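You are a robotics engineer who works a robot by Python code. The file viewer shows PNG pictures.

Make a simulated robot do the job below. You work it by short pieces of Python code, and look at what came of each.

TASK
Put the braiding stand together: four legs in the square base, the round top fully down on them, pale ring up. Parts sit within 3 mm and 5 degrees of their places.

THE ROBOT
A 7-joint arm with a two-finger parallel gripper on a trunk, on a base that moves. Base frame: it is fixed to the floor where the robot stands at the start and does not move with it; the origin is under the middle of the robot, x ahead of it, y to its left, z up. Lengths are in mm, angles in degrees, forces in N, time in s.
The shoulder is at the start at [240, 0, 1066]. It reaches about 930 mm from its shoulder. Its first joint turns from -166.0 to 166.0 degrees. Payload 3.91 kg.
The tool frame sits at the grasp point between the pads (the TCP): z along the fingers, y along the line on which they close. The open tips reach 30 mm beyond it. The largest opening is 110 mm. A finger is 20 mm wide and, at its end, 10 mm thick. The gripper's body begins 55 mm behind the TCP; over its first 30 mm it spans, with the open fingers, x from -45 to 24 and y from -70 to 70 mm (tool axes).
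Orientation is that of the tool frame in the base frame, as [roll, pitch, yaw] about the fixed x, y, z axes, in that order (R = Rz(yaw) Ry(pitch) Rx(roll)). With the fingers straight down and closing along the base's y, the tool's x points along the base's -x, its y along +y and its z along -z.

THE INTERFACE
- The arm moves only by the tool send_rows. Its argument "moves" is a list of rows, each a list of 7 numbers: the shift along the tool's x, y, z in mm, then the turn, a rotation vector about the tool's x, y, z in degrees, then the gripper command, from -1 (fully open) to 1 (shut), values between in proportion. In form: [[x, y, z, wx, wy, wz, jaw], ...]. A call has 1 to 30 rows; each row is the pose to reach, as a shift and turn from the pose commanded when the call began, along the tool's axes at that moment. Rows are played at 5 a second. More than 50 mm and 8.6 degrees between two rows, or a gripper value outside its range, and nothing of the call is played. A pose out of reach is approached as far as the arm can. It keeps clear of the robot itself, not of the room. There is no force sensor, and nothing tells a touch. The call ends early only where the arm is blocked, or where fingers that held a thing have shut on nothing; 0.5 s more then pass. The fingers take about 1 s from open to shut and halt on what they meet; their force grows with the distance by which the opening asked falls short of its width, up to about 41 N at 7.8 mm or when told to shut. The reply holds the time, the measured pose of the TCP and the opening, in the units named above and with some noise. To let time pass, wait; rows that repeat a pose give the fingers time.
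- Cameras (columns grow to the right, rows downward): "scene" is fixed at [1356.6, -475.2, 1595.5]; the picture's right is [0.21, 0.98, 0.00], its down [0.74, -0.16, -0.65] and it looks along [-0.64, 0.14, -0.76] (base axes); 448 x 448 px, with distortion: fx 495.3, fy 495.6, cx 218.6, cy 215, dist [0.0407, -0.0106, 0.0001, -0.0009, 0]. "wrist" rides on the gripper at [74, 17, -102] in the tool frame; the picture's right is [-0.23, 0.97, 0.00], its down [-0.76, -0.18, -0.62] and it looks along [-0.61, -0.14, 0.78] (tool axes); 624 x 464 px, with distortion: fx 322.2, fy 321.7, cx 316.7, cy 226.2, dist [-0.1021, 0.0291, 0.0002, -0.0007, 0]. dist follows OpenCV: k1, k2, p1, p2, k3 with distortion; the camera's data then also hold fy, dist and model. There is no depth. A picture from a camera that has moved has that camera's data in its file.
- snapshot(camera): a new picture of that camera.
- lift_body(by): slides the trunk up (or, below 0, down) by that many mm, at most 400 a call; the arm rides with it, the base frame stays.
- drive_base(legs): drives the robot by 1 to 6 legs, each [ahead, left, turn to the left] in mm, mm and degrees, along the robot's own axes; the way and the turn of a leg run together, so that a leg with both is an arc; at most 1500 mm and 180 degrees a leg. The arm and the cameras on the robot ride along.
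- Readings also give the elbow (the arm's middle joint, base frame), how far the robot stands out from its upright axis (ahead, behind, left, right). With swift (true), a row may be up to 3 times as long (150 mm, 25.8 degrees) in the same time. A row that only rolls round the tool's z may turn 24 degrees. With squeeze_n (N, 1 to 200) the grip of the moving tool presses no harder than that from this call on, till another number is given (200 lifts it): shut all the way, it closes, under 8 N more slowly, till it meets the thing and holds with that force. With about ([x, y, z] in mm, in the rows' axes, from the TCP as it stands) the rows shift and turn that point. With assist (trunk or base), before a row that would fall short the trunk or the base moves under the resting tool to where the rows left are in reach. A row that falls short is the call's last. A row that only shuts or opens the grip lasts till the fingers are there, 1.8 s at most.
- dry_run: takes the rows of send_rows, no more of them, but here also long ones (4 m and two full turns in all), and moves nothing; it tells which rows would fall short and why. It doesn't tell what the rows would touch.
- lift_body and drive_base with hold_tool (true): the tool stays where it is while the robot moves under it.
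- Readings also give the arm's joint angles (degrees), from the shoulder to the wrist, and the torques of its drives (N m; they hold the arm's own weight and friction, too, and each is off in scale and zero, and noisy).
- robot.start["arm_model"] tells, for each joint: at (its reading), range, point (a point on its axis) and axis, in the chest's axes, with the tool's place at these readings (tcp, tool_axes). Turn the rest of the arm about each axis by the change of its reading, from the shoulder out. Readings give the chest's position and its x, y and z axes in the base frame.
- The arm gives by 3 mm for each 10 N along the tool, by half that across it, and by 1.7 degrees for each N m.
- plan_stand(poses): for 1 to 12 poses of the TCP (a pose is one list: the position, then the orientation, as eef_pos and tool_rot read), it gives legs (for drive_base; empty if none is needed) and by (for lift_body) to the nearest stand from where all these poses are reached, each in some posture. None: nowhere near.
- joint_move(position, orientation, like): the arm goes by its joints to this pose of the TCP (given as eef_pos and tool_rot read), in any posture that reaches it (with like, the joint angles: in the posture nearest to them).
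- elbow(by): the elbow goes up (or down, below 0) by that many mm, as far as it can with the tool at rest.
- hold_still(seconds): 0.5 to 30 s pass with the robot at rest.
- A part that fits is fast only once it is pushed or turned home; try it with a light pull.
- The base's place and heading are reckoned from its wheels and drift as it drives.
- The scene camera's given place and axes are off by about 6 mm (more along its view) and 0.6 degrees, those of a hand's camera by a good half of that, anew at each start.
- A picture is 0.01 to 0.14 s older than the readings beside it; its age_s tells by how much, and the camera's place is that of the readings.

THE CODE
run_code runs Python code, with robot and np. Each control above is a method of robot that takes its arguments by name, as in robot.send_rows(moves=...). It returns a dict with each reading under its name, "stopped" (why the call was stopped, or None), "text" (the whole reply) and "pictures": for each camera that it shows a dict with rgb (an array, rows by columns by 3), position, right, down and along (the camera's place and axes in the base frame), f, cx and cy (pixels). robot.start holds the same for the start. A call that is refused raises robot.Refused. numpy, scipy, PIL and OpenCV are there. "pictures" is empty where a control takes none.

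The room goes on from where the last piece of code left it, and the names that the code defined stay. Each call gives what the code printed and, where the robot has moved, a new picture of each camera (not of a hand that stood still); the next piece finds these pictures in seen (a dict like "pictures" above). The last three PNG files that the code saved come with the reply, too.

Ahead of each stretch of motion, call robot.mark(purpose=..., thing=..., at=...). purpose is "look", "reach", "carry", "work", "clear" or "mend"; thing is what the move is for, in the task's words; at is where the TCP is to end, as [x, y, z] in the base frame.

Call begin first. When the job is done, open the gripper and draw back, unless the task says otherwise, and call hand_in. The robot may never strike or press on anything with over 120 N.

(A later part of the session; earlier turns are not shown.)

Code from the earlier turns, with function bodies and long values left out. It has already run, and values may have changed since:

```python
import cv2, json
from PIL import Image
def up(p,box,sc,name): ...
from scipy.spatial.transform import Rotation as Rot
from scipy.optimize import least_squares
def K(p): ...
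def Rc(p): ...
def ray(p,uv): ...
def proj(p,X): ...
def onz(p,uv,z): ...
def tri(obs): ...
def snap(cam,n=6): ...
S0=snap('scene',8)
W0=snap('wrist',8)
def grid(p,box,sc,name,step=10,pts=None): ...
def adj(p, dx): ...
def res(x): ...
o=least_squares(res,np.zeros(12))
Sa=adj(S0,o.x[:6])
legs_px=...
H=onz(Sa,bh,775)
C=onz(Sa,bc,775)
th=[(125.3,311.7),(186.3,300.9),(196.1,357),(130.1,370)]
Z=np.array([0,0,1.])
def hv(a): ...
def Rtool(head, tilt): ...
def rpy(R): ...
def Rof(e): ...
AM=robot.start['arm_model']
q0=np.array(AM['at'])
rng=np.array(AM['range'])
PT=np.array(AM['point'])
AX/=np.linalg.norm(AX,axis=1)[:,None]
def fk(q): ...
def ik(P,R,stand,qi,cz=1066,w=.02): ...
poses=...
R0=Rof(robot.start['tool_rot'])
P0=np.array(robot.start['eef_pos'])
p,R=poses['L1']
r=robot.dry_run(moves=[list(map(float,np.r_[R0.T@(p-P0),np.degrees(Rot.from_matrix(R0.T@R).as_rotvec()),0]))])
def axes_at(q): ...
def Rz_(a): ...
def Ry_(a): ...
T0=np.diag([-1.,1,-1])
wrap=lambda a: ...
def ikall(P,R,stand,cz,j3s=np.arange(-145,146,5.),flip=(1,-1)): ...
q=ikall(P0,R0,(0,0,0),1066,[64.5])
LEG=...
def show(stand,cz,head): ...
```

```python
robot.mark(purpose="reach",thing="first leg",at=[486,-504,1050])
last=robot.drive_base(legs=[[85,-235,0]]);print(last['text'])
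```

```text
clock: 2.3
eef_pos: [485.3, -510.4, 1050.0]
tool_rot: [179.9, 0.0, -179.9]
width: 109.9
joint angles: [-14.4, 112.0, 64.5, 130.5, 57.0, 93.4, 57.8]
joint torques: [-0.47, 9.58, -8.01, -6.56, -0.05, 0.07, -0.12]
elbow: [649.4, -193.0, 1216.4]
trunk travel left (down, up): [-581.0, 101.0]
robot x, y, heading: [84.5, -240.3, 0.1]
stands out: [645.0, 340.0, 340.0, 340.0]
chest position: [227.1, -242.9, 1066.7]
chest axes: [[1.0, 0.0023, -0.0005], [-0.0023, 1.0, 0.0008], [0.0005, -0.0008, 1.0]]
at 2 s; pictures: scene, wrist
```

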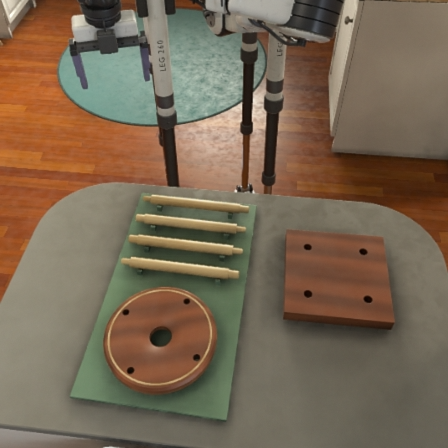

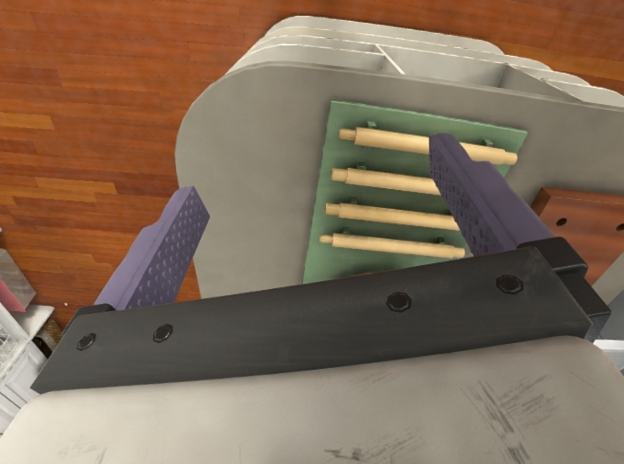

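```python
from scipy.spatial.transform import Slerp, RotationSpline
from scipy.interpolate import PchipInterpolator
V={}
def keep(name,n=6):
    V[name]={'w':snap('wrist',n),'s':snap('scene',n),'P':np.array(last['eef_pos']),'R':Rof(last['tool_rot']),'width':last['width'],'cmdP':cmdP.copy(),'cmdR':cmdR.copy()}
    v=V[name];w=v['w']
    print(name,'cam in tool',v['R'].T@(w['position']-v['P']),np.degrees(Rot.from_matrix(v['R'].T@Rc(w)).as_rotvec()))
    return v
cmdP=np.array(last['eef_pos']);cmdR=Rof(last['tool_rot']);cmdJ=-1.
jaw=lambda w:1-2*w/110
def rel(P,R,j): return list(map(float,np.r_[cmdR.T@(P-cmdP),np.degrees(Rot.from_matrix(cmdR.T@R).as_rotvec()),j]))
def plan(wps,v=40,w=7.5,ease=True,nmin=1):
    Ps=np.array([cmdP]+[np.array(x[0],float) for x in wps]);Rs=Rot.from_matrix([cmdR]+[x[1] for x in wps]);Js=[cmdJ]+[x[2] for x in wps]
    c=[max(np.linalg.norm(Ps[i+1]-Ps[i])/v,np.degrees((Rs[i].inv()*Rs[i+1]).magnitude())/w,.05) for i in range(len(wps))]
    t=np.r_[0,np.cumsum(c)];fp=PchipInterpolator(t,Ps);fr=Slerp(t,Rs)
    n=max(nmin,int(np.ceil(t[-1]))+(1 if ease else 0))
    while True:
        wt=np.ones(n)
        if ease and n>2: wt[0]=wt[-1]=.5
        s=np.minimum(np.cumsum(wt)/wt.sum()*t[-1],t[-1]);s0=np.r_[0,s]
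        dp=np.linalg.norm(np.diff(fp(s0),axis=0),axis=1).max();r=fr(s0);dr=np.degrees((r[:-1].inv()*r[1:]).magnitude()).max()
        if dp<49 and dr<8.5: break
        n+=1
    return [(fp(x),fr(x).as_matrix(),float(np.interp(x,t,Js))) for x in s]
def status():
    P=np.array(last['eef_pos']);R=Rof(last['tool_rot'])
    print('t',last['clock'],'stopped',last['stopped'],'P',P,'err',P-cmdP,'rot err',np.degrees(Rot.from_matrix(R@cmdR.T).as_rotvec()),'w',last['width'])
    print('  q',last['joint angles'],'tq',last['joint torques'],'elbow',last['elbow'],'chest',last['chest position'])
def play(path,**kw):
    global last,cmdP,cmdR,cmdJ
    for i in range(0,len(path),30):
        seg=path[i:i+30]
        last=robot.send_rows(moves=[rel(*x) for x in seg],**kw)
        cmdP,cmdR,cmdJ=np.array(seg[-1][0],float),seg[-1][1].copy(),seg[-1][2]
        status()
        if last['stopped']: print(last['text']);return False
    return True
def dry(path): return robot.dry_run(moves=[rel(*x) for x in path[:30]])['text']
keep('v1')
A=lambda *a:np.array(a,float)
hd=-35
def pk(k,dz): return (A(*LEG[k][0])+dz*Z,LEG[k][1],0)
def pl(i,dz): return (H[i]+(55+dz)*Z-15*hv(hd),Rtool(hd,60),0)
print(dry([pk('L4',80),pk('L4',0),pk('L4',80),pl(2,50),pl(2,0),(H[2]+100*Z-100*hv(hd),Rtool(hd,60),0),pk('L3',80),pk('L3',0),pk('L3',80),pl(3,50),pl(3,0),pk('L2',80),pk('L2',0)]))
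print(dry([pl(1,50),pl(1,0),pk('L1',80),pk('L1',0),pk('L1',80),pl(0,50),pl(0,0),(A(863,-503,800),Rtool(-90,0),0),(A(863,-503,1060),Rtool(-90,0),0),(A(799,-125,1060),Rtool(-108,0),0)]))
grid(V['v1']['w'],(290,90,624,290),4,'a.png')
grid(V['v1']['s'],(50,0,180,100),8,'b.png')
```

```text
v1 cam in tool [  71.67   18.3  -102.97] [-27.36 -34.51  98.68]
would fall short: row 7, 8, 9, 10, 12, 13 (row 7: joint 7 at its end (1 is at the shoulder); short by 114.0 mm and 63.0 degrees; another posture of the arm reaches the last pose; with assist the robot looks for a place from which the rows are in reach)
every row is in reach
at 2 s; pictures: scene, wrist, a.png, b.png
```

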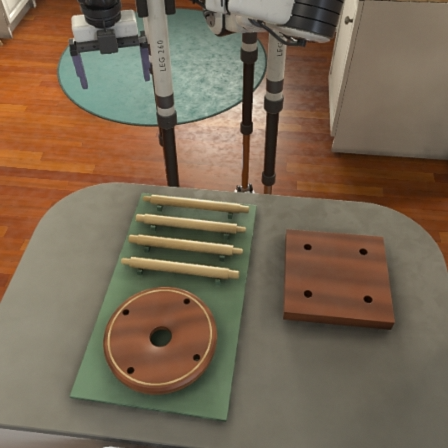

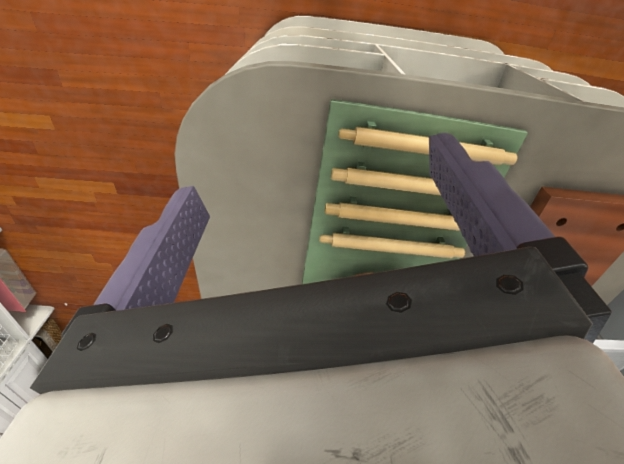

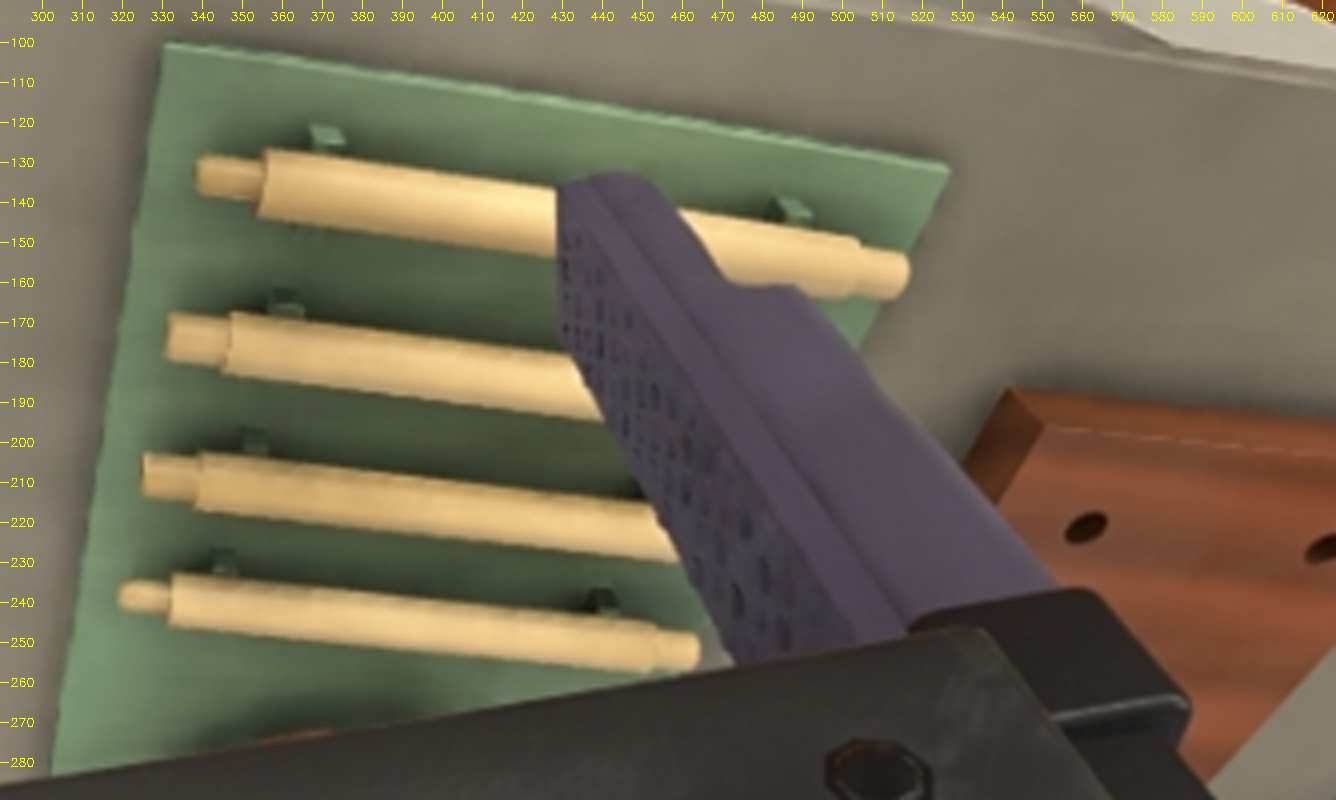

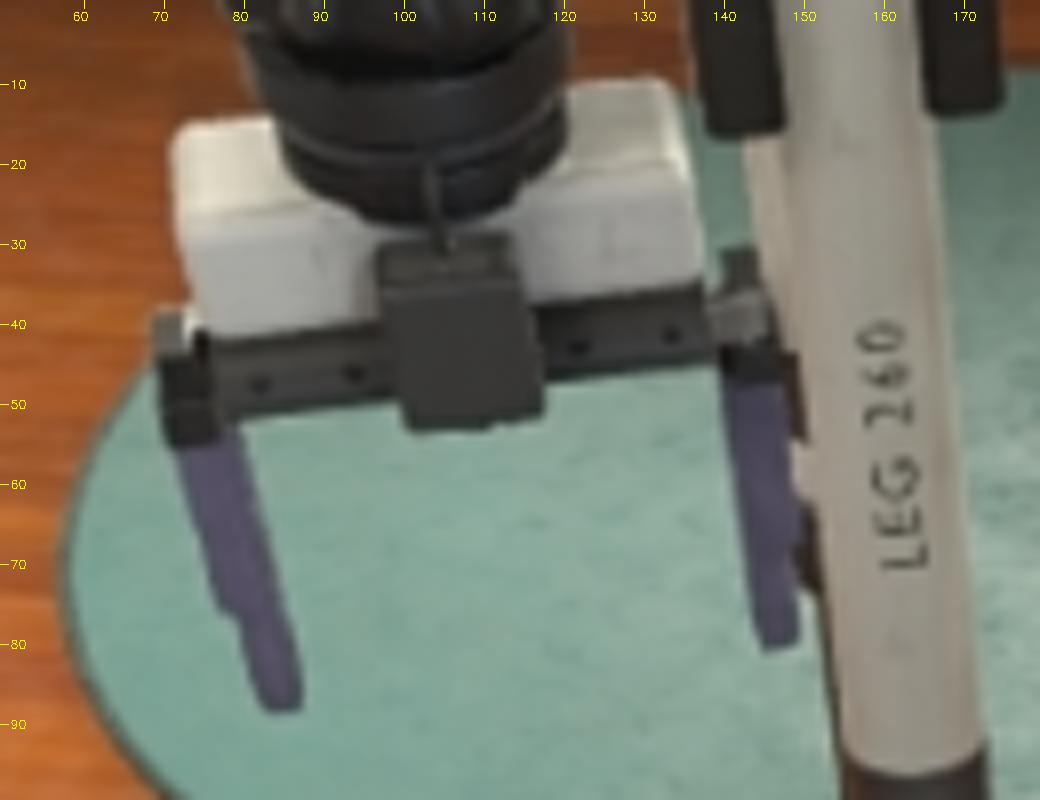

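```python
print({k:(p['position'],p['along']) for k,p in last['pictures'].items()});print(seen['wrist']['position'],V['v1']['w']['position'],robot.snapshot(camera='wrist')['pictures']['wrist']['position'])
stand=(86,-242,0.1)
for k in ('L2','L3'):
    print(k)
    for m,q,e in ikall(*LEG[k],stand,1066,np.arange(70,146,10.),(1,)): print(round(m),q.round(0),e.round(0))
for hd in (-35,-10):
  print('H3',hd)
  for m,q,e in ikall(*pl(2,0)[:2],stand,1066,np.arange(70,146,10.),(1,)): print(round(m),q.round(0),e.round(0))
for hd in (-60,-35,-18):
  for mid in ([],[(A(760,-250,900),Rtool(hd,0),0)],[(A(740,-280,900),Rtool(10,10),0)]):
    print(hd,len(mid),dry([pk('L4',80),pk('L4',0),pk('L4',80),pl(2,50),pl(2,0),(H[2]+100*Z-100*hv(hd),Rtool(hd,60),0)]+mid+[pk('L3',80),pk('L3',0),pk('L2',0)]))
```

```text
{}
[ 413.6 -492.4 1153. ] [ 413.6 -492.4 1153. ] [ 413.6 -492.4 1153. ]
L2
4 [ -43.   28.   70.  125.  117.  111. -134.] [ 481. -142.  755.]
14 [ -48.   39.   80.  125.  110.  101. -138.] [506. -93. 791.]
22 [ -50.   56.   90.  125.  101.   85. -142.] [543. -38. 862.]
22 [ -48.   76.  100.  125.   90.   65. -145.] [584.  -7. 973.]
22 [ -43.   95.  110.  125.   79.   45. -142.] [ 612.  -22. 1085.]
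14 [ -36.  110.  120.  125.   63.   30. -134.] [ 623.  -65. 1171.]
4 [ -28.  120.  130.  125.   39.   20. -115.] [ 623. -115. 1227.]
-3 [-19. 127. 140. 125.   5.  16. -84.] [ 619. -163. 1262.]
L3
14 [ -36.   41.   70.  114.  110.  101. -134.] [ 540. -124.  800.]
24 [ -40.   51.   80.  114.  103.   91. -137.] [564. -83. 845.]
33 [ -42.   65.   90.  114.   94.   77. -139.] [592. -49. 915.]
33 [ -40.   81.  100.  114.   83.   61. -139.] [ 617.  -38. 1004.]
28 [ -36.   96.  110.  114.   70.   46. -134.] [ 634.  -54. 1091.]
16 [ -31.  108.  120.  114.   54.   34. -124.] [ 640.  -90. 1161.]
7 [ -24.  117.  130.  114.   32.   26. -108.] [ 638. -133. 1211.]
0 [-16. 124. 140. 114.   7.  23. -87.] [ 633. -176. 1244.]
H3 -35
49 [-76.  47.  70.  98. 103.  57.  32.] [424.  15. 831.]
49 [-79.  56.  80.  98.  96.  48.  30.] [418.  49. 872.]
49 [-80.  67.  90.  98.  87.  37.  30.] [418.  79. 927.]
45 [-79.  79. 100.  98.  73.  25.  34.] [428.  97. 991.]
34 [-76.  90. 110.  98.  47.  15.  51.] [ 446.   99. 1056.]
24 [-71. 100. 120.  98.  -8.  11.  97.] [ 470.   87. 1113.]
16 [-65. 108. 130.  98. -52.  16. 134.] [ 495.   64. 1158.]
7 [-59. 114. 140.  98. -71.  24. 146.] [ 521.   36. 1191.]
H3 -10
22 [-76.  37.  70. 111. 142.  59.  -2.] [412. -32. 784.]
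24 [-80.  47.  80. 111. 140.  52. -11.] [407.  13. 823.]
24 [-81.  60.  90. 111. 140.  44. -25.] [408.  60. 884.]
19 [-80.  75. 100. 111. 145.  34. -44.] [421.  92. 966.]
7 [-76.  90. 110. 111. 157.  27. -71.] [ 446.   99. 1051.]
-13 [ -70.  102.  120.  111.  177.   24. -102.] [ 476.   82. 1123.]
-1 [ -63.  111.  130.  111. -165.   25. -131.] [ 505.   52. 1176.]
6 [ -55.  118.  140.  111. -154.   28. -151.] [ 531.   17. 1213.]
-60 0 would fall short: row 7, 8, 9 (row 7: joint 7 at its end (1 is at the shoulder); short by 139.0 mm and 64.0 degrees; another posture of the arm reaches the last pose; with assist the robot looks for a place from which the rows are in reach)
-60 1 would fall short: row 8, 9, 10 (row 8: joint 7 at its end (1 is at the shoulder); short by 42.0 mm and 42.0 degrees; another posture of the arm reaches the last pose; with assist the robot looks for a place from which the rows are in reach)
-60 1 would fall short: row 7, 8, 9, 10 (row 7: joint 6, 7 at its end (1 is at the shoulder); short by 153.0 mm and 151.0 degrees; another posture of the arm reaches the last pose; with assist the robot looks for a place from which the rows are in reach)
-35 0 would fall short: row 7, 8, 9 (row 7: joint 7 at its end (1 is at the shoulder); short by 114.0 mm and 63.0 degrees; another posture of the arm reaches the last pose; with assist the robot looks for a place from which the rows are in reach)
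-35 1 would fall short: row 8, 9, 10 (row 8: joint 7 at its end (1 is at the shoulder); short by 38.0 mm and 42.0 degrees; another posture of the arm reaches the last pose; with assist the robot looks for a place from which the rows are in reach)
-35 1 would fall short: row 7, 8, 9, 10 (row 7: joint 6, 7 at its end (1 is at the shoulder); short by 114.0 mm and 144.0 degrees; another posture of the arm reaches the last pose; with assist the robot looks for a place from which the rows are in reach)
-18 0 would fall short: row 7, 8, 9 (row 7: joint 7 at its end (1 is at the shoulder); short by 100.0 mm and 63.0 degrees; another posture of the arm reaches the last pose; with assist the robot looks for a place from which the rows are in reach)
-18 1 would fall short: row 8, 9, 10 (row 8: joint 7 at its end (1 is at the shoulder); short by 35.0 mm and 42.0 degrees; another posture of the arm reaches the last pose; with assist the robot looks for a place from which the rows are in reach)
-18 1 would fall short: row 7, 8, 9, 10 (row 7: joint 6, 7 at its end (1 is at the shoulder); short by 97.0 mm and 141.0 degrees; another posture of the arm reaches the last pose; with assist the robot looks for a place from which the rows are in reach)
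at 2 s; pictures: scene, wrist
```

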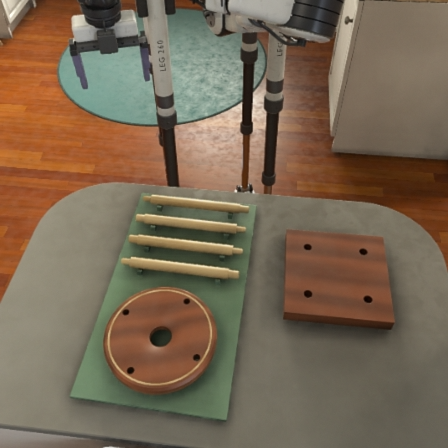

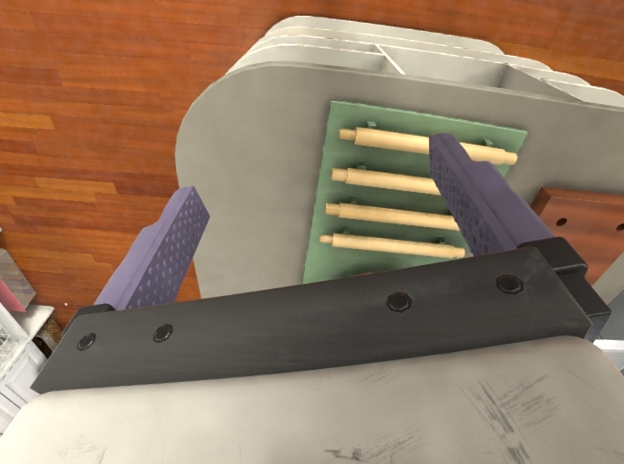

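```python
def rows(path):
    out=[];prev=np.zeros(3)
    for x in path:
        r=np.array(rel(*x));v=r[3:6];n=np.linalg.norm(v)
        if n>1e-6:
            v2=v-360*v/n
            if np.linalg.norm(v2-prev)<np.linalg.norm(v-prev): r[3:6]=v2
        prev=r[3:6].copy();out.append(list(map(float,r)))
    return out
def dry(path): return robot.dry_run(moves=rows(path[:30]))['text']
def play(path,**kw):
    global last,cmdP,cmdR,cmdJ
    for i in range(0,len(path),30):
        seg=path[i:i+30]
        last=robot.send_rows(moves=rows(seg),**kw)
        cmdP,cmdR,cmdJ=np.array(seg[-1][0],float),seg[-1][1].copy(),seg[-1][2]
        status()
        if last['stopped']: print(last['text']);return False
    return True
for hd in (-60,-45,-35,-18):
    print(hd,dry([pk('L4',80),pk('L4',0),pk('L4',80),pl(2,50),pl(2,0),(H[2]+100*Z-100*hv(hd),Rtool(hd,60),0),pk('L3',80),pk('L3',0),pl(3,50),pl(3,0),pk('L2',80),pk('L2',0)]))
hd=-40
# what would the wrist camera see on the way in?
cT=np.array([74,17,-102.]);RT=V['v1']['R'].T@Rc(V['v1']['w'])
def camat(P,R):
    q=dict(W0);q['position']=P+R@cT;q['right'],q['down'],q['along']=(R@RT).T;return q
LE=np.array([onz(Sa,list(x),769) for x in legs_px]);T=onz(Sa,th,792)
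def preview(P,R):
    c=camat(P,R);im=W0['rgb'].copy()//2
    for X,col in ((LE.reshape(-1,3),(255,255,0)),(H,(255,0,0)),(C,(255,128,0)),(T,(0,255,255))):
        for q in proj(c,X):
            if np.abs(q).max()<3000: cv2.circle(im,(int(q[0]),int(q[1])),4,col,-1)
    return im[:340]
Image.fromarray(np.vstack([np.hstack([preview(A(640,-470,980),Rtool(-150,-12)),preview(A(700,-460,950),Rtool(-135,-18))]),np.hstack([preview(A(760,-450,900),Rtool(-118,-25)),preview(A(785,-435,850),Rtool(-110,-30))])])).save('a.png')
```

```text
-60 every row is in reach
-45 every row is in reach
-35 every row is in reach
-18 every row is in reach
at 2 s; pictures: scene, wrist, a.png
```

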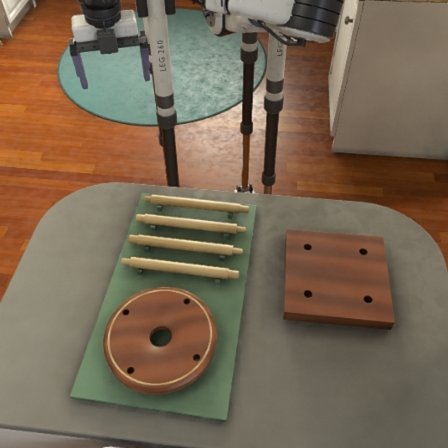

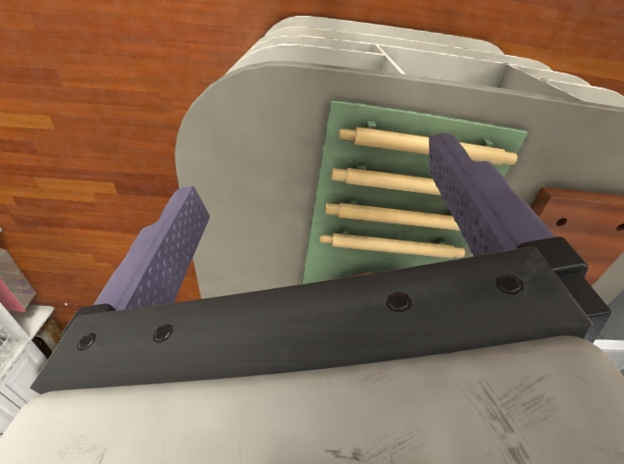

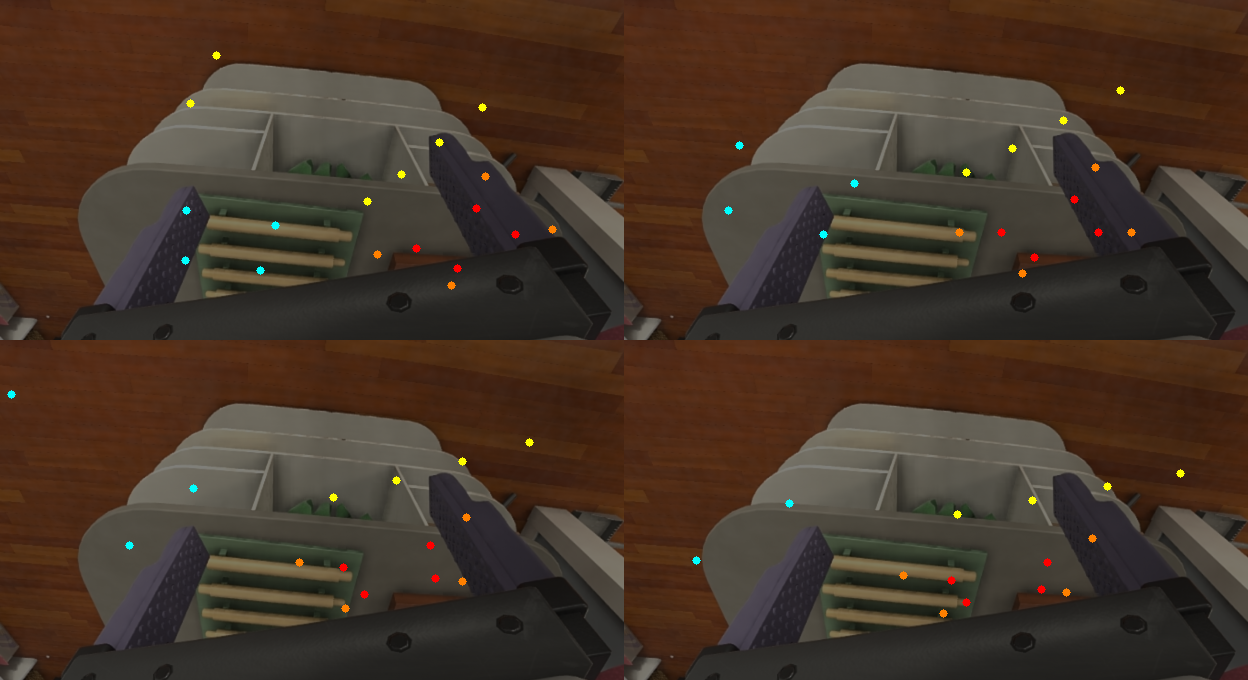

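```python
robot.mark(purpose="reach",thing="first leg",at=[795,-415,785])
play(plan([(A(705,-462,955),Rtool(-135,-16),-1)]))
v=keep('v2');grid(v['w'],(0,0,624,320),2,'a.png',step=20)
```

```text
t 5.0 stopped None P [ 705.3 -460.7  955.1] err [0.3 1.3 0.1] rot err [-0.21 -0.07 -0.05] w 109.9
  q [-22.9, 109.2, 88.1, 117.1, 82.7, 94.8, 41.5] tq [0.0, 12.74, -9.65, -5.12, 0.1, 0.37, -0.14] elbow [653.8, -139.2, 1187.5] chest [225.3, -241.4, 1066.7]
v2 cam in tool [  73.28   18.52 -102.87] [-27.47 -34.57  98.75]
at 5 s; pictures: scene, wrist, a.png
```

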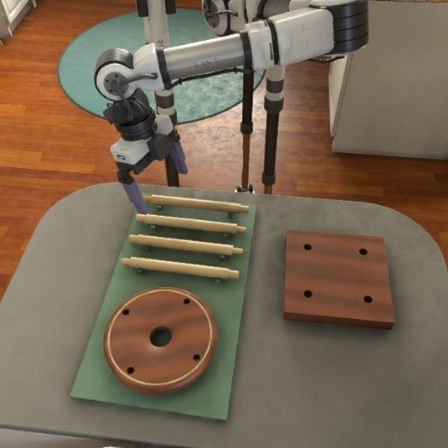

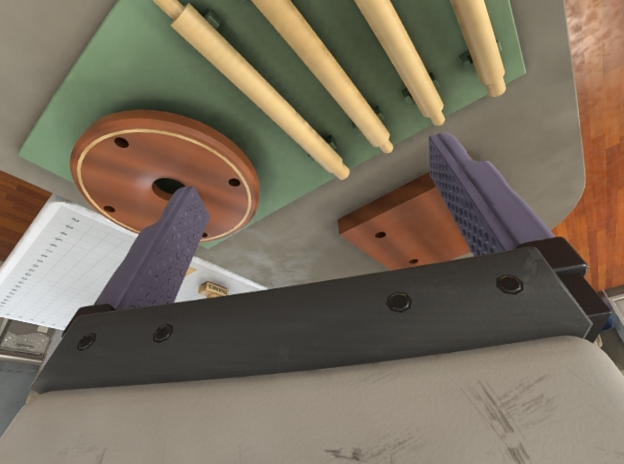

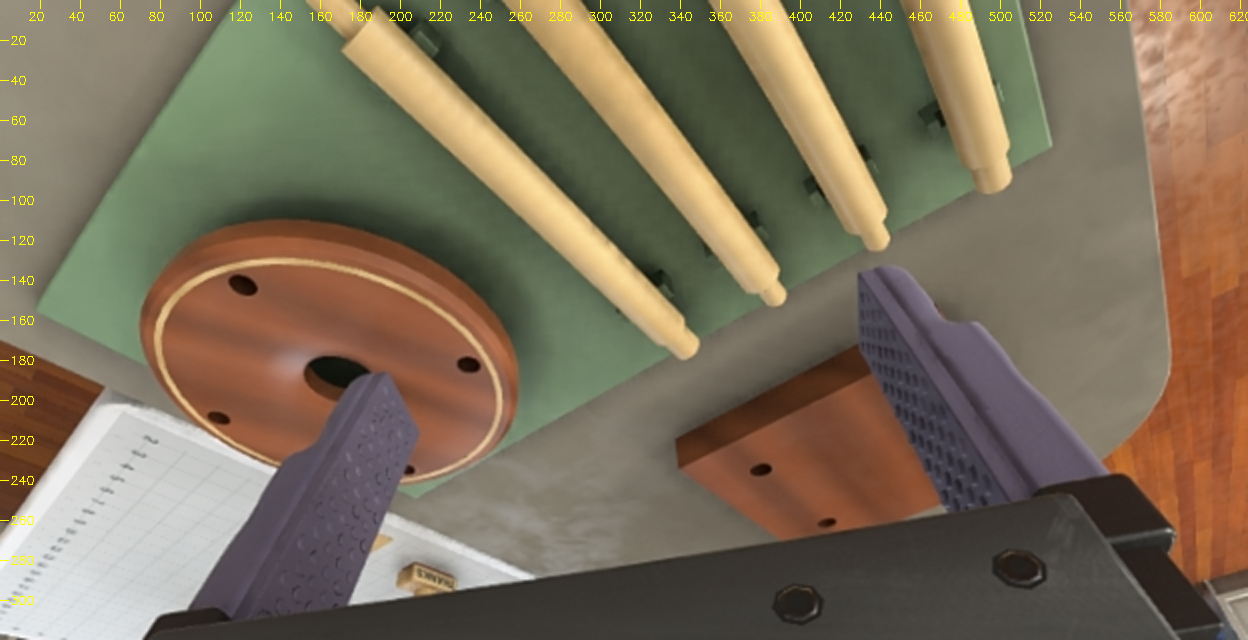

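```python
from scipy.ndimage import map_coordinates, gaussian_filter1d
V['v0']={'w':W0,'s':S0,'P':P0,'R':R0,'width':110}
for k in V: print(k,V[k]['R'].T@(V[k]['w']['position']-V[k]['P']),np.degrees(Rot.from_matrix(V[k]['R'].T@Rc(V[k]['w'])).as_rotvec()))
def rv(d): return Rot.from_rotvec(np.radians(d)).as_matrix()
RT=Rot.from_matrix([V[k]['R'].T@Rc(V[k]['w']) for k in V]).mean().as_matrix();cT=A(73.6,18.4,-103)
# parameters: name -> [value, prior mean, sigma]
PR={}
def par(n,v,s): v=np.atleast_1d(np.array(v,float));PR[n]=[v.copy(),v.copy(),np.ones(len(v))*s]
par('scam',np.zeros(6),A(6,6,6,.6,.6,.6));PR['scam'][0]=o.x[:6].copy()
par('wcam',np.zeros(6),A(2.5,2.5,2.5,.3,.3,.3))
par('n_v0',np.zeros(6),A(5,5,1,.15,.15,.5));par('n_v1',np.zeros(6),A(.4,.4,.4,.08,.08,.08));par('n_v2',np.zeros(6),A(.4,.4,.4,.08,.08,.08))
for i in range(4):
    a,b=LE[i] if i in (1,2) else LE[i][::-1]
    par(f'leg{i+1}',[a[0],a[1],np.degrees(np.arctan2(*(b-a)[1::-1]))],50)
par('legz',769,20);par('ldim',[8,11,6,20,222,242],A(2,2,2,3,5,5))
par('base',[*H.mean(0)[:2],773,-18.3],30);par('bdim',[56.2,100,8,24],3)
par('top',[*T.mean(0)[:2],790,-.7],30);par('tdim',[92.5,6.3,0],A(5,2,1))
par('bias',[0,0],.3)
def val(): return {k:v[0] for k,v in PR.items()}
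def toolpose(name,p):
    w=V[name]['w'];R=Rc(w)@RT.T;P=w['position']-R@cT
    n=p.get('n_'+name,np.zeros(6));return P+n[:3],rv(n[3:])@R
def cam(name,which,p):
    if which=='s': return adj(V[name]['s'],p['scam'])
    P,R=toolpose(name,p);q=dict(V[name]['w']);q['position']=P+R@(cT+p['wcam'][:3]);q['right'],q['down'],q['along']=(R@rv(p['wcam'][3:])@RT).T;return q
def holes(p,key='base'):
    b=p[key];u=hv(b[3]);w=hv(b[3]+90);d=p['bdim'][0]
    return np.array([b[:3]+d*(i*u+j*w) for i,j in ((-1,-1),(-1,1),(1,1),(1,-1))])
# a feature gives points X and points X2 just outside of the object
def circ(c,r,n=20,sgn=1,R=np.eye(3),a0=0,a1=360):
    a=np.radians(np.linspace(a0,a1,n,endpoint=(a1-a0<360)));d=np.c_[np.cos(a),np.sin(a),0*a]@R.T;t=np.c_[-np.sin(a),np.cos(a),0*a]@R.T
    return c+r*d,t,sgn*d
def sil(c,a,d,r,s):
    w=c['position']-a;w=w-d*(w@d);D=np.linalg.norm(w);w/=D;n=np.cross(d,w);k=r/D;X=[];O=[]
    for sg in (1,-1):
        m=k*w+sg*np.sqrt(1-k*k)*n;X.append(a+np.outer(s,d)+r*m);O.append(np.tile(m,(len(s),1)))
    return np.vstack(X),np.tile(d,(2*len(s),1)),np.vstack(O)
def endarc(c,e,dout,r):
    w=c['position']-e;sg=-1 if w@dout>0 else 1;w=w-dout*(w@dout);w=sg*w/np.linalg.norm(w);n=np.cross(dout,w)
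    a=np.radians([-20,0,20]);return e+r*(np.outer(np.cos(a),w)+np.outer(np.sin(a),n)),np.outer(-np.sin(a),w)+np.outer(np.cos(a),n),np.tile(dout,(3,1))
def cat(*fs): return tuple(np.vstack(x) for x in zip(*fs))
def legfeat(c,a,d,p,ends=True):
    r1,r,r2,s1,s2,L=p['ldim']
    f=[sil(c,a,d,r,np.linspace(s1+6,s2-6,24)),sil(c,a,d,r1,A(6,9,12)),sil(c,a,d,r2,L-A(8,11,14))]
    if ends: f+=[endarc(c,a,-d,r1-1.5),endarc(c,a+L*d,d,r2-2.5)]
    return cat(*f)
def lying(i): return lambda c,p,name:legfeat(c,np.r_[p[f'leg{i}'][:2],p['legz']],hv(p[f'leg{i}'][2]),p)
def bhole(i,key='base'): return lambda c,p,name:circ(holes(p,key)[i],p['bdim'][2],16,-1)
def thole(i): return lambda c,p,name:circ(holes(p,'top')[i],p['tdim'][1],16,-1)
def bedge(k,key='base'):
    def f(c,p,name):
        b=p[key];u=hv(b[3]+90*k);w=hv(b[3]+90*k+90);s=np.linspace(-92,92,16);m=b[:3]+p['bdim'][1]*u
        if (c['position']-m)@u>0: m=m-p['bdim'][3]*Z
        oo=u if (c['position']-m)@u<=0 else -Z
        return m+np.outer(s,w),np.tile(w,(16,1)),np.tile(oo,(16,1))
    return f
def ring(c,p,name): return circ(p['top'][:3]+p['tdim'][2]*Z,p['tdim'][0],48)
def samp(im,uv): return np.stack([map_coordinates(im[...,k],[uv[...,1],uv[...,0]],order=1,mode='nearest') for k in range(3)],-1)
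def iswood(c): return (c[...,0]>85)&(c[...,0]>c[...,2]*1.2)&(c[...,1]>c[...,0]*.68)&(c[...,1]<c[...,0]*.99)
def isbrown(c): return (c[...,0]>c[...,1]*1.25)&(c[...,0]>35)
TEST={'leg':lambda i,o:iswood(i)&~iswood(o)&(i.sum(-1)>o.sum(-1)+30),'hole':lambda i,o:isbrown(i)&(o.sum(-1)<.7*i.sum(-1)),'brown':lambda i,o:isbrown(i)&~isbrown(o)&~iswood(o)}
def gmask(name):
    m=np.zeros((464,624),np.uint8);cv2.fillPoly(m,[np.array([(0,464),(20,385),(72,300),(170,298),(520,243),(565,232),(624,310),(624,464)])],1)
    c=V[name]['w']['rgbf'];f=((c[...,2]>c[...,1]*1.08)&(c[...,2]>c[...,0]*.93)).astype(np.uint8);f=cv2.morphologyEx(f,cv2.MORPH_OPEN,np.ones((3,3)));
    return m|cv2.dilate(f,np.ones((9,9)))
def measure(name,which,f,kind,p,rad):
    c=cam(name,which,p);X,Tn,O=f(c,p,name);uv=proj(c,X);t=proj(c,X+.1*Tn)-uv;t/=np.linalg.norm(t,axis=1)[:,None];n=np.c_[t[:,1],-t[:,0]]
    n*=np.sign(((proj(c,X+.1*O)-uv)*n).sum(1))[:,None]
    im=c['rgbf'];h,w=im.shape[:2];s=np.arange(-rad-3,rad+3.01,.25);ok=[];M=[]
    mk=gmask(name) if which=='w' else np.zeros((h,w))
    front=(X-c['position'])@c['along']>.45*np.linalg.norm(X-c['position'],axis=1)
    for i in range(len(X)):
        if not(front[i] and 3<uv[i,0]<w-4 and 3<uv[i,1]<h-4) or mk[int(uv[i,1]),int(uv[i,0])]: continue
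        ts=(-.3,0,.3) if kind=='hole' else (-1.5,-.75,0,.75,1.5)
        pr=np.mean([samp(im,uv[i]+np.outer(s,n[i])+k*t[i]) for k in ts],0);idx=np.where(np.abs(s)<=rad)[0]
        if kind=='ridge':
            g=gaussian_filter1d(pr[:,1],3);j=idx[np.argmax(g[idx])]
            if g[j]-max(g[j-12],g[j+12])<25: continue
            ww=np.clip(g[j-10:j+11]-(g[j]+max(g[j-12],g[j+12]))/2,0,None);x=(ww*s[j-10:j+11]).sum()/ww.sum()
        else:
            g=np.linalg.norm(gaussian_filter1d(pr,2,axis=0,order=1),axis=1);good=TEST[kind](pr[idx-7],pr[idx+7])&(g[idx]>=g[idx-1])&(g[idx]>=g[idx+1])
            if not good.any(): continue
            j=idx[np.argmax(g[idx]*good)];dc=pr[j-6]-pr[j+6];y=(pr[j-6:j+7]-pr[j+6])@dc/(dc@dc)
            x=s[j-6]+.25*(np.clip(y,0,1).sum()-.5)
        ok.append(i);M.append(uv[i]+x*n[i])
    return np.array(ok,int),np.array(M).reshape(-1,2),n[ok]
OBS={}
def add(name,which,label,f,kind): OBS[(name,which,label)]=dict(f=f,kind=kind,m=None)
def remeasure(rad,sel=lambda k:True):
    p=val()
    for k,ob in OBS.items():
        if sel(k): ob['m']=measure(k[0],k[1],ob['f'],ob['kind'],p,rad)
def resid(p,keys):
    cs={};out={}
    for k in keys:
        ob=OBS[k];ok,M,n=ob['m']
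        if len(ok)==0: continue
        if k[:2] not in cs: cs[k[:2]]=cam(k[0],k[1],p)
        c=cs[k[:2]];X=ob['f'](c,p,k[0])[0][ok]
        out[k]=((np.atleast_2d(proj(c,X))-M)*n).sum(1)+(p['bias'][int(k[1]=='w')] if ob['kind'] in('leg','hole') else 0)
    return out
EXTRA={}
def solve(free=None,sel=lambda k:True,sig=.35,it=6):
    free=list(PR) if free is None else free;keys=[k for k in OBS if sel(k)];p=dict(val());ix=np.cumsum([0]+[len(PR[k][0]) for k in free])
    def un(x):
        for i,k in enumerate(free): p[k]=x[ix[i]:ix[i+1]]
        return p
    mu=np.concatenate([PR[k][1] for k in free]);sg=np.concatenate([PR[k][2] for k in free]);x=np.concatenate([PR[k][0] for k in free])
    ne=sum(len(np.atleast_1d(e(p))) for e in EXTRA.values())
    def f(x): q=un(x);return np.concatenate([np.atleast_1d(e(q)) for e in EXTRA.values()]+[r/sig for r in resid(q,keys).values()])
    for _ in range(2):
        r=f(x);J=np.array([(f(x+1e-3*e)-r)/1e-3 for e in np.eye(len(x))]).T;dx=0*x
        for j in range(12):
            w=1/(1+((r+J@dx)/(1.5 if j>3 else 10/(j+1)))**2);w[:ne]=1
            N=J.T@(J*w[:,None])+np.diag(1/sg**2);dx=-np.linalg.solve(N,J.T@(w*r)+(x-mu)/sg**2)
        x=x+dx
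    sd=np.sqrt(np.diag(np.linalg.inv(N)))
    for i,k in enumerate(free): PR[k][0]=x[ix[i]:ix[i+1]].copy()
    return {k:sd[ix[i]:ix[i+1]] for i,k in enumerate(free)}
def report(sd,sel=lambda k:True,only=None):
    for k in sd:
        if only is None or only(k): print(k,PR[k][0],'+-',sd[k])
    print('; '.join(f'{"/".join(k)} {len(r)} {np.sqrt(np.median(r**2))*1.48:.2f}' for k,r in resid(val(),[k for k in OBS if sel(k)]).items()))
def overlay(name,which,box,sc,fn,step=20):
    p=val();c=cam(name,which,p);pts=[proj(c,ob['f'](c,p,name)[0]) for k,ob in OBS.items() if k[:2]==(name,which)]
    grid(c,box,sc,fn,step,np.vstack(pts))
for nm,wh in (('v0','s'),('v0','w'),('v1','w'),('v2','w')):
    for i in range(4):
        add(nm,wh,f'L{i+1}',lying(i+1),'leg');add(nm,wh,f'e{i}',bedge(i),'brown')
        if (nm,wh)!=('v0','w'): add(nm,wh,f'h{i}',bhole(i),'hole')
        if (nm,wh) in (('v0','s'),('v2','w')): add(nm,wh,f't{i}',thole(i),'hole');add(nm,wh,'ring',ring,'ridge')
import time;t=time.time()
for rad in (5,3,1.5): remeasure(rad);sd=solve()
report(sd);print(time.time()-t)
overlay('v2','w',(40,0,540,290),3,'a.png');overlay('v0','s',(90,180,410,400),4,'b.png');overlay('v1','w',(290,90,624,290),4,'c.png')
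```

```text
v1 [  71.67   18.3  -102.97] [-27.36 -34.51  98.68]
v2 [  73.28   18.52 -102.87] [-27.47 -34.57  98.75]
v0 [  75.1   18.6 -103.3] [-27.3  -34.58  98.73]
scam [-2.7  -2.25  1.68 -0.64 -0.27  0.54] +- [3.66 3.18 3.05 0.09 0.08 0.18]
wcam [ 1.59  1.22 -0.25  0.12 -0.13 -0.09] +- [1.5  1.36 2.23 0.07 0.08 0.19]
n_v0 [ 1.41 -1.05  0.18  0.03  0.06  0.1 ] +- [1.2  1.71 0.82 0.12 0.1  0.14]
n_v1 [ 0.01  0.07  0.04 -0.02 -0.06 -0.  ] +- [0.39 0.39 0.37 0.07 0.07 0.06]
n_v2 [-0.01 -0.05 -0.08 -0.02  0.02  0.01] +- [0.39 0.39 0.37 0.07 0.07 0.06]
leg1 [ 656.91 -272.88 -110.47] +- [1.03 1.23 0.19]
leg2 [ 627.15 -519.4    69.51] +- [1.29 1.52 0.19]
leg3 [ 681.55 -539.74   69.44] +- [1.37 1.64 0.19]
leg4 [ 820.78 -334.4  -110.53] +- [1.43 1.5  0.18]
legz [769.53] +- [2.97]
ldim [  8.32  10.99   6.45  19.99 222.01 241.68] +- [0.1  0.08 0.1  3.   5.   1.09]
base [ 857.29 -144.19  772.8   -18.15] +- [1.59 1.72 2.97 0.2 ]
bdim [ 56.37 100.86   7.02  27.53] +- [0.26 0.5  0.11 0.36]
top [ 927.1  -503.47  790.96   -0.57] +- [1.9  1.9  2.9  0.19]
tdim [90.41  5.5   0.17] +- [0.42 0.08 0.14]
bias [-0.33 -0.43] +- [0.04 0.05]
v0/s/L1 9 0.53; v0/s/e0 16 0.17; v0/s/h0 16 0.11; v0/s/t0 14 0.18; v0/s/ring 47 0.07; v0/s/L2 62 0.13; v0/s/e1 10 0.07; v0/s/h1 16 0.05; v0/s/t1 15 0.29; v0/s/L3 63 0.19; v0/s/h2 16 0.21; v0/s/t2 16 0.14; v0/s/L4 65 0.13; v0/s/e3 1 0.13; v0/s/h3 16 0.17; v0/s/t3 16 0.23; v0/w/L1 56 0.15; v0/w/L2 63 0.17; v0/w/L3 38 0.15; v0/w/e2 1 0.70; v0/w/L4 6 0.18; v1/w/L1 45 0.12; v1/w/h0 16 0.22; v1/w/L2 38 0.14; v1/w/h1 7 0.22; v1/w/L3 51 0.17; v1/w/e2 12 0.22; v1/w/L4 57 0.13; v1/w/e3 2 0.04; v2/w/L1 20 0.07; v2/w/t0 16 0.29; v2/w/ring 35 0.08; v2/w/L2 33 0.07; v2/w/t1 16 0.13; v2/w/L3 44 0.08; v2/w/h2 4 0.28; v2/w/L4 56 0.09; v2/w/e3 11 0.04; v2/w/h3 16 0.15; v2/w/t3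 14 0.14
4.196740627288818
at 5 s; pictures: a.png, b.png, c.png
```

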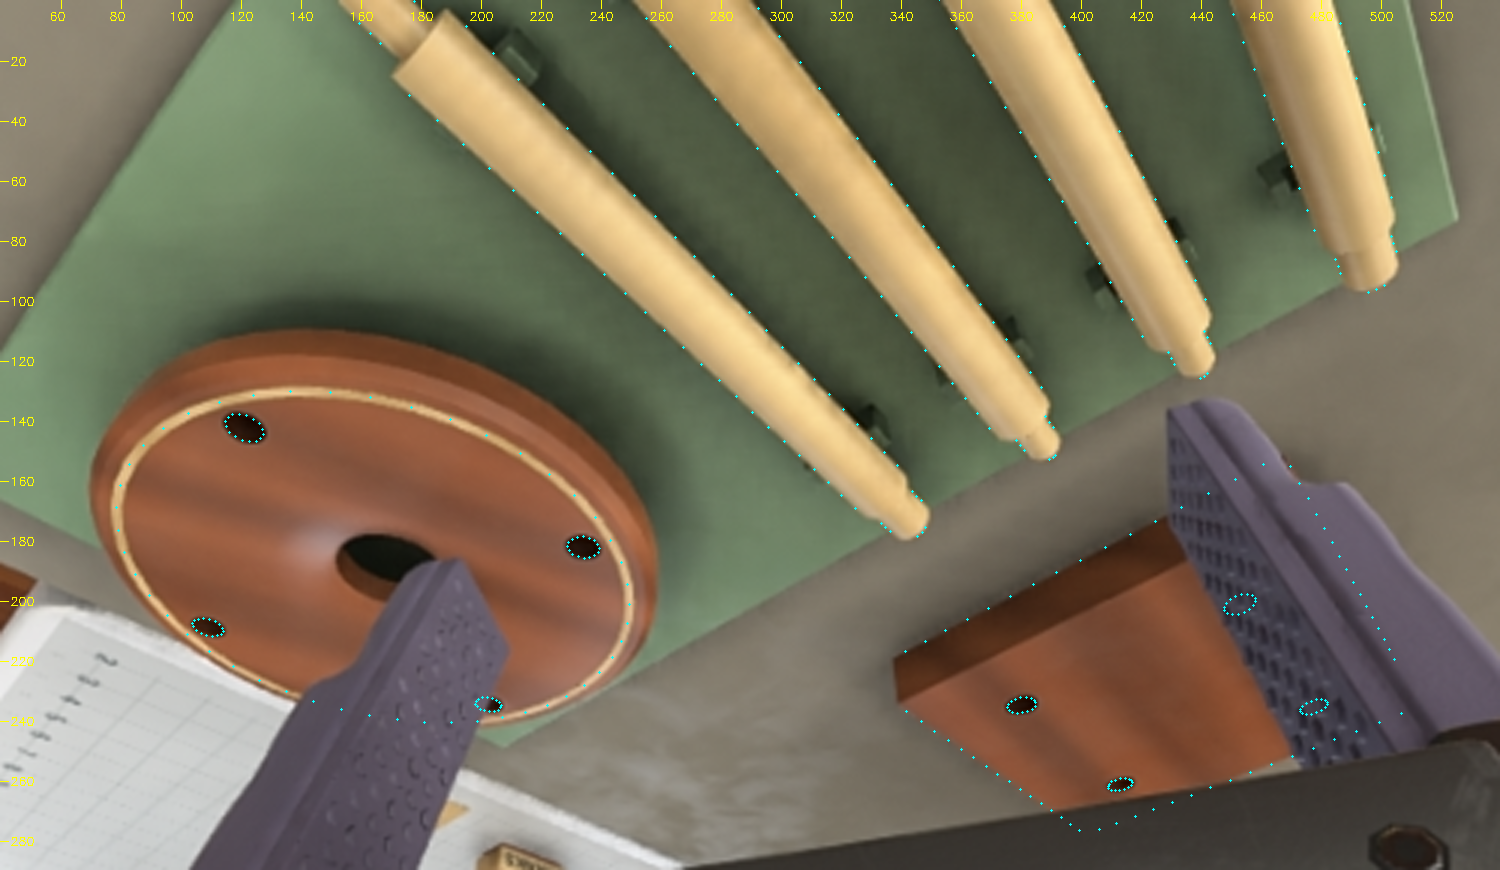

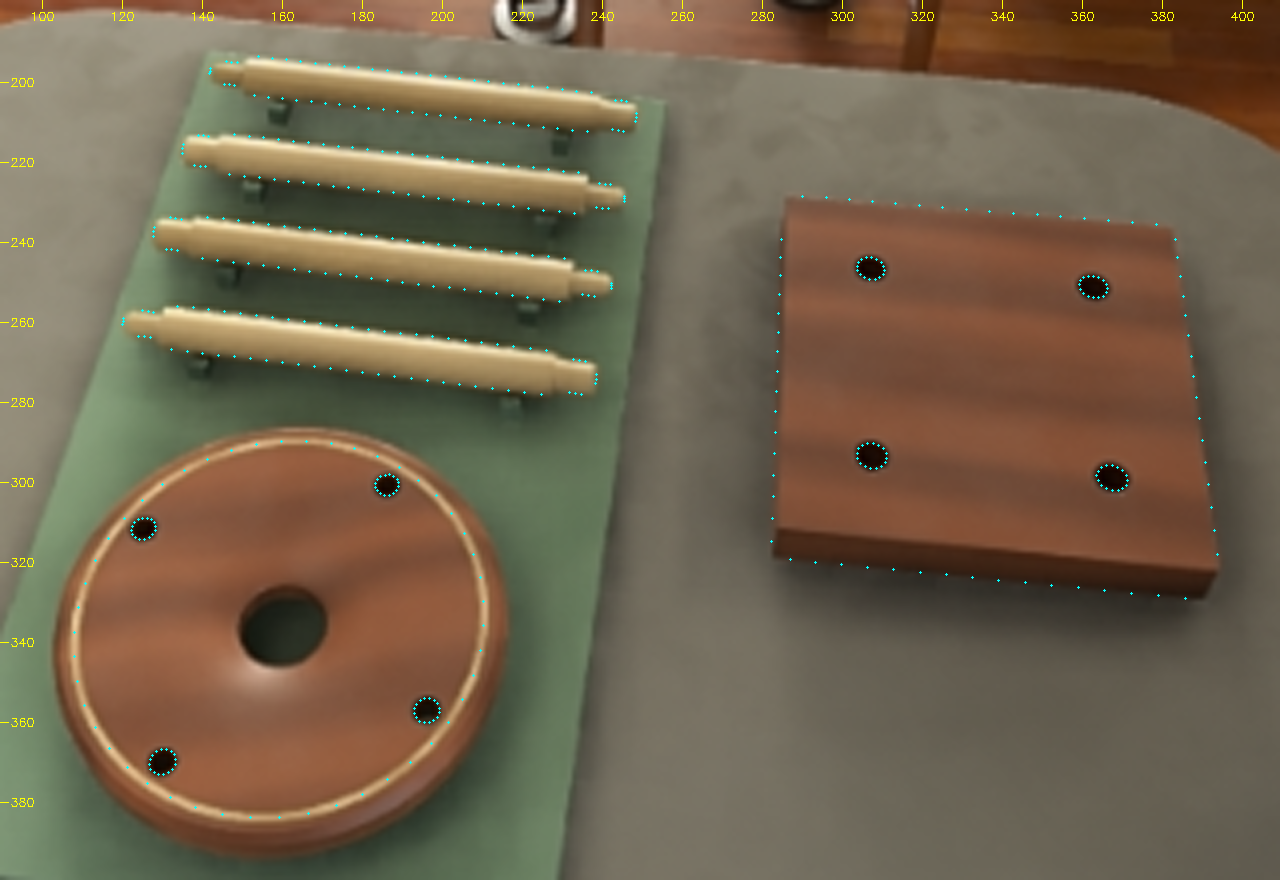

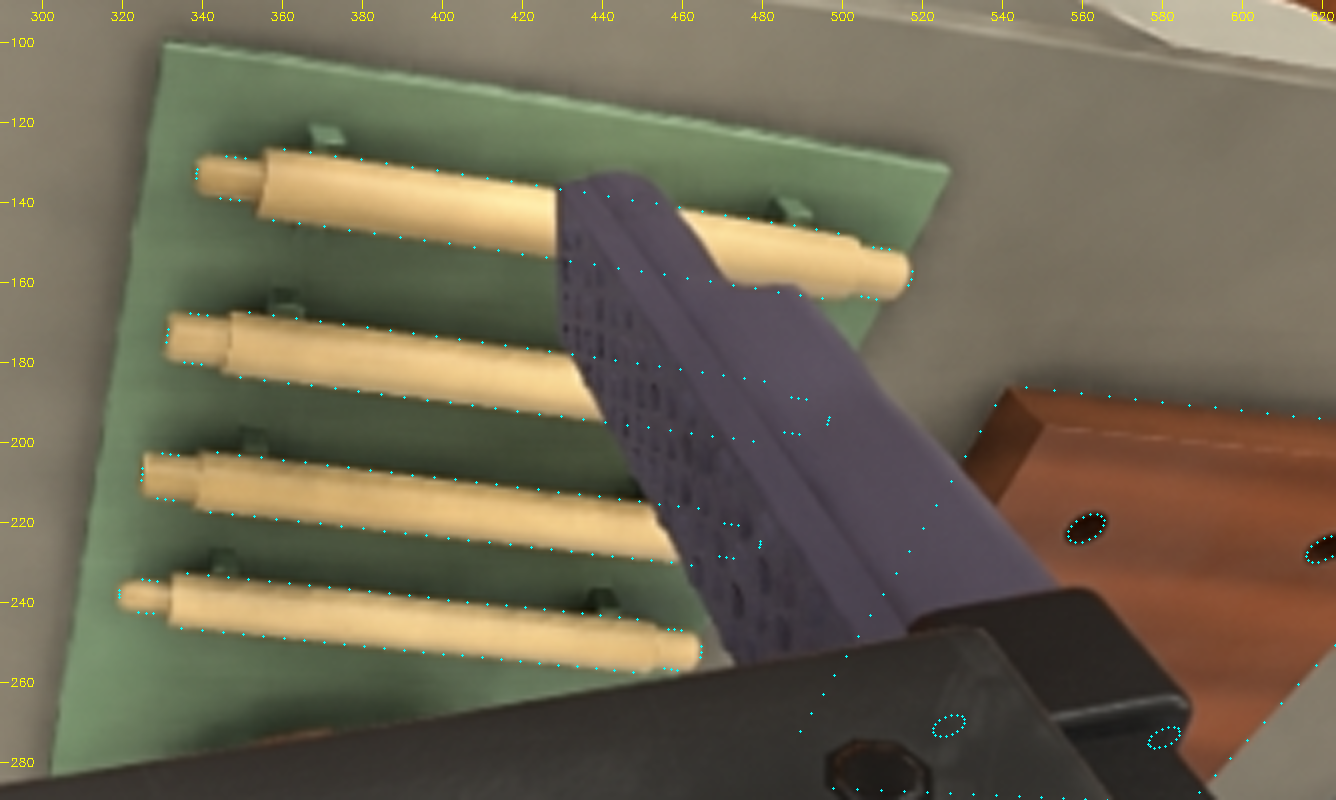

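```python
p=val();c=cam('v2','w',p);P,R=toolpose('v2',p)
pts=np.array([[x,y,z] for x in (-10,10) for y in (-55,55) for z in (30,25,20,10,0,-10,-20,-30)])
uv=proj(c,P+pts@R.T);print(uv[::8])
grid(c,(410,120,520,260),8,'a.png',10,uv);grid(V['v1']['w'],(110,175,220,315),8,'b.png',10,uv)
pts=np.array([[x,y,z] for x in (-10,10) for y in (-65,-55,55,65) for z in (30,)]+[[74,18,-103]])
c=cam('v2','s',p);grid(c,(90,90,200,225),8,'c.png',10,proj(c,P+pts@R.T))
```

```text
[[214.68 215.66]
 [430.1  174.32]
 [197.92 183.65]
 [429.16 135.49]]
at 5 s; pictures: a.png, b.png, c.png
```

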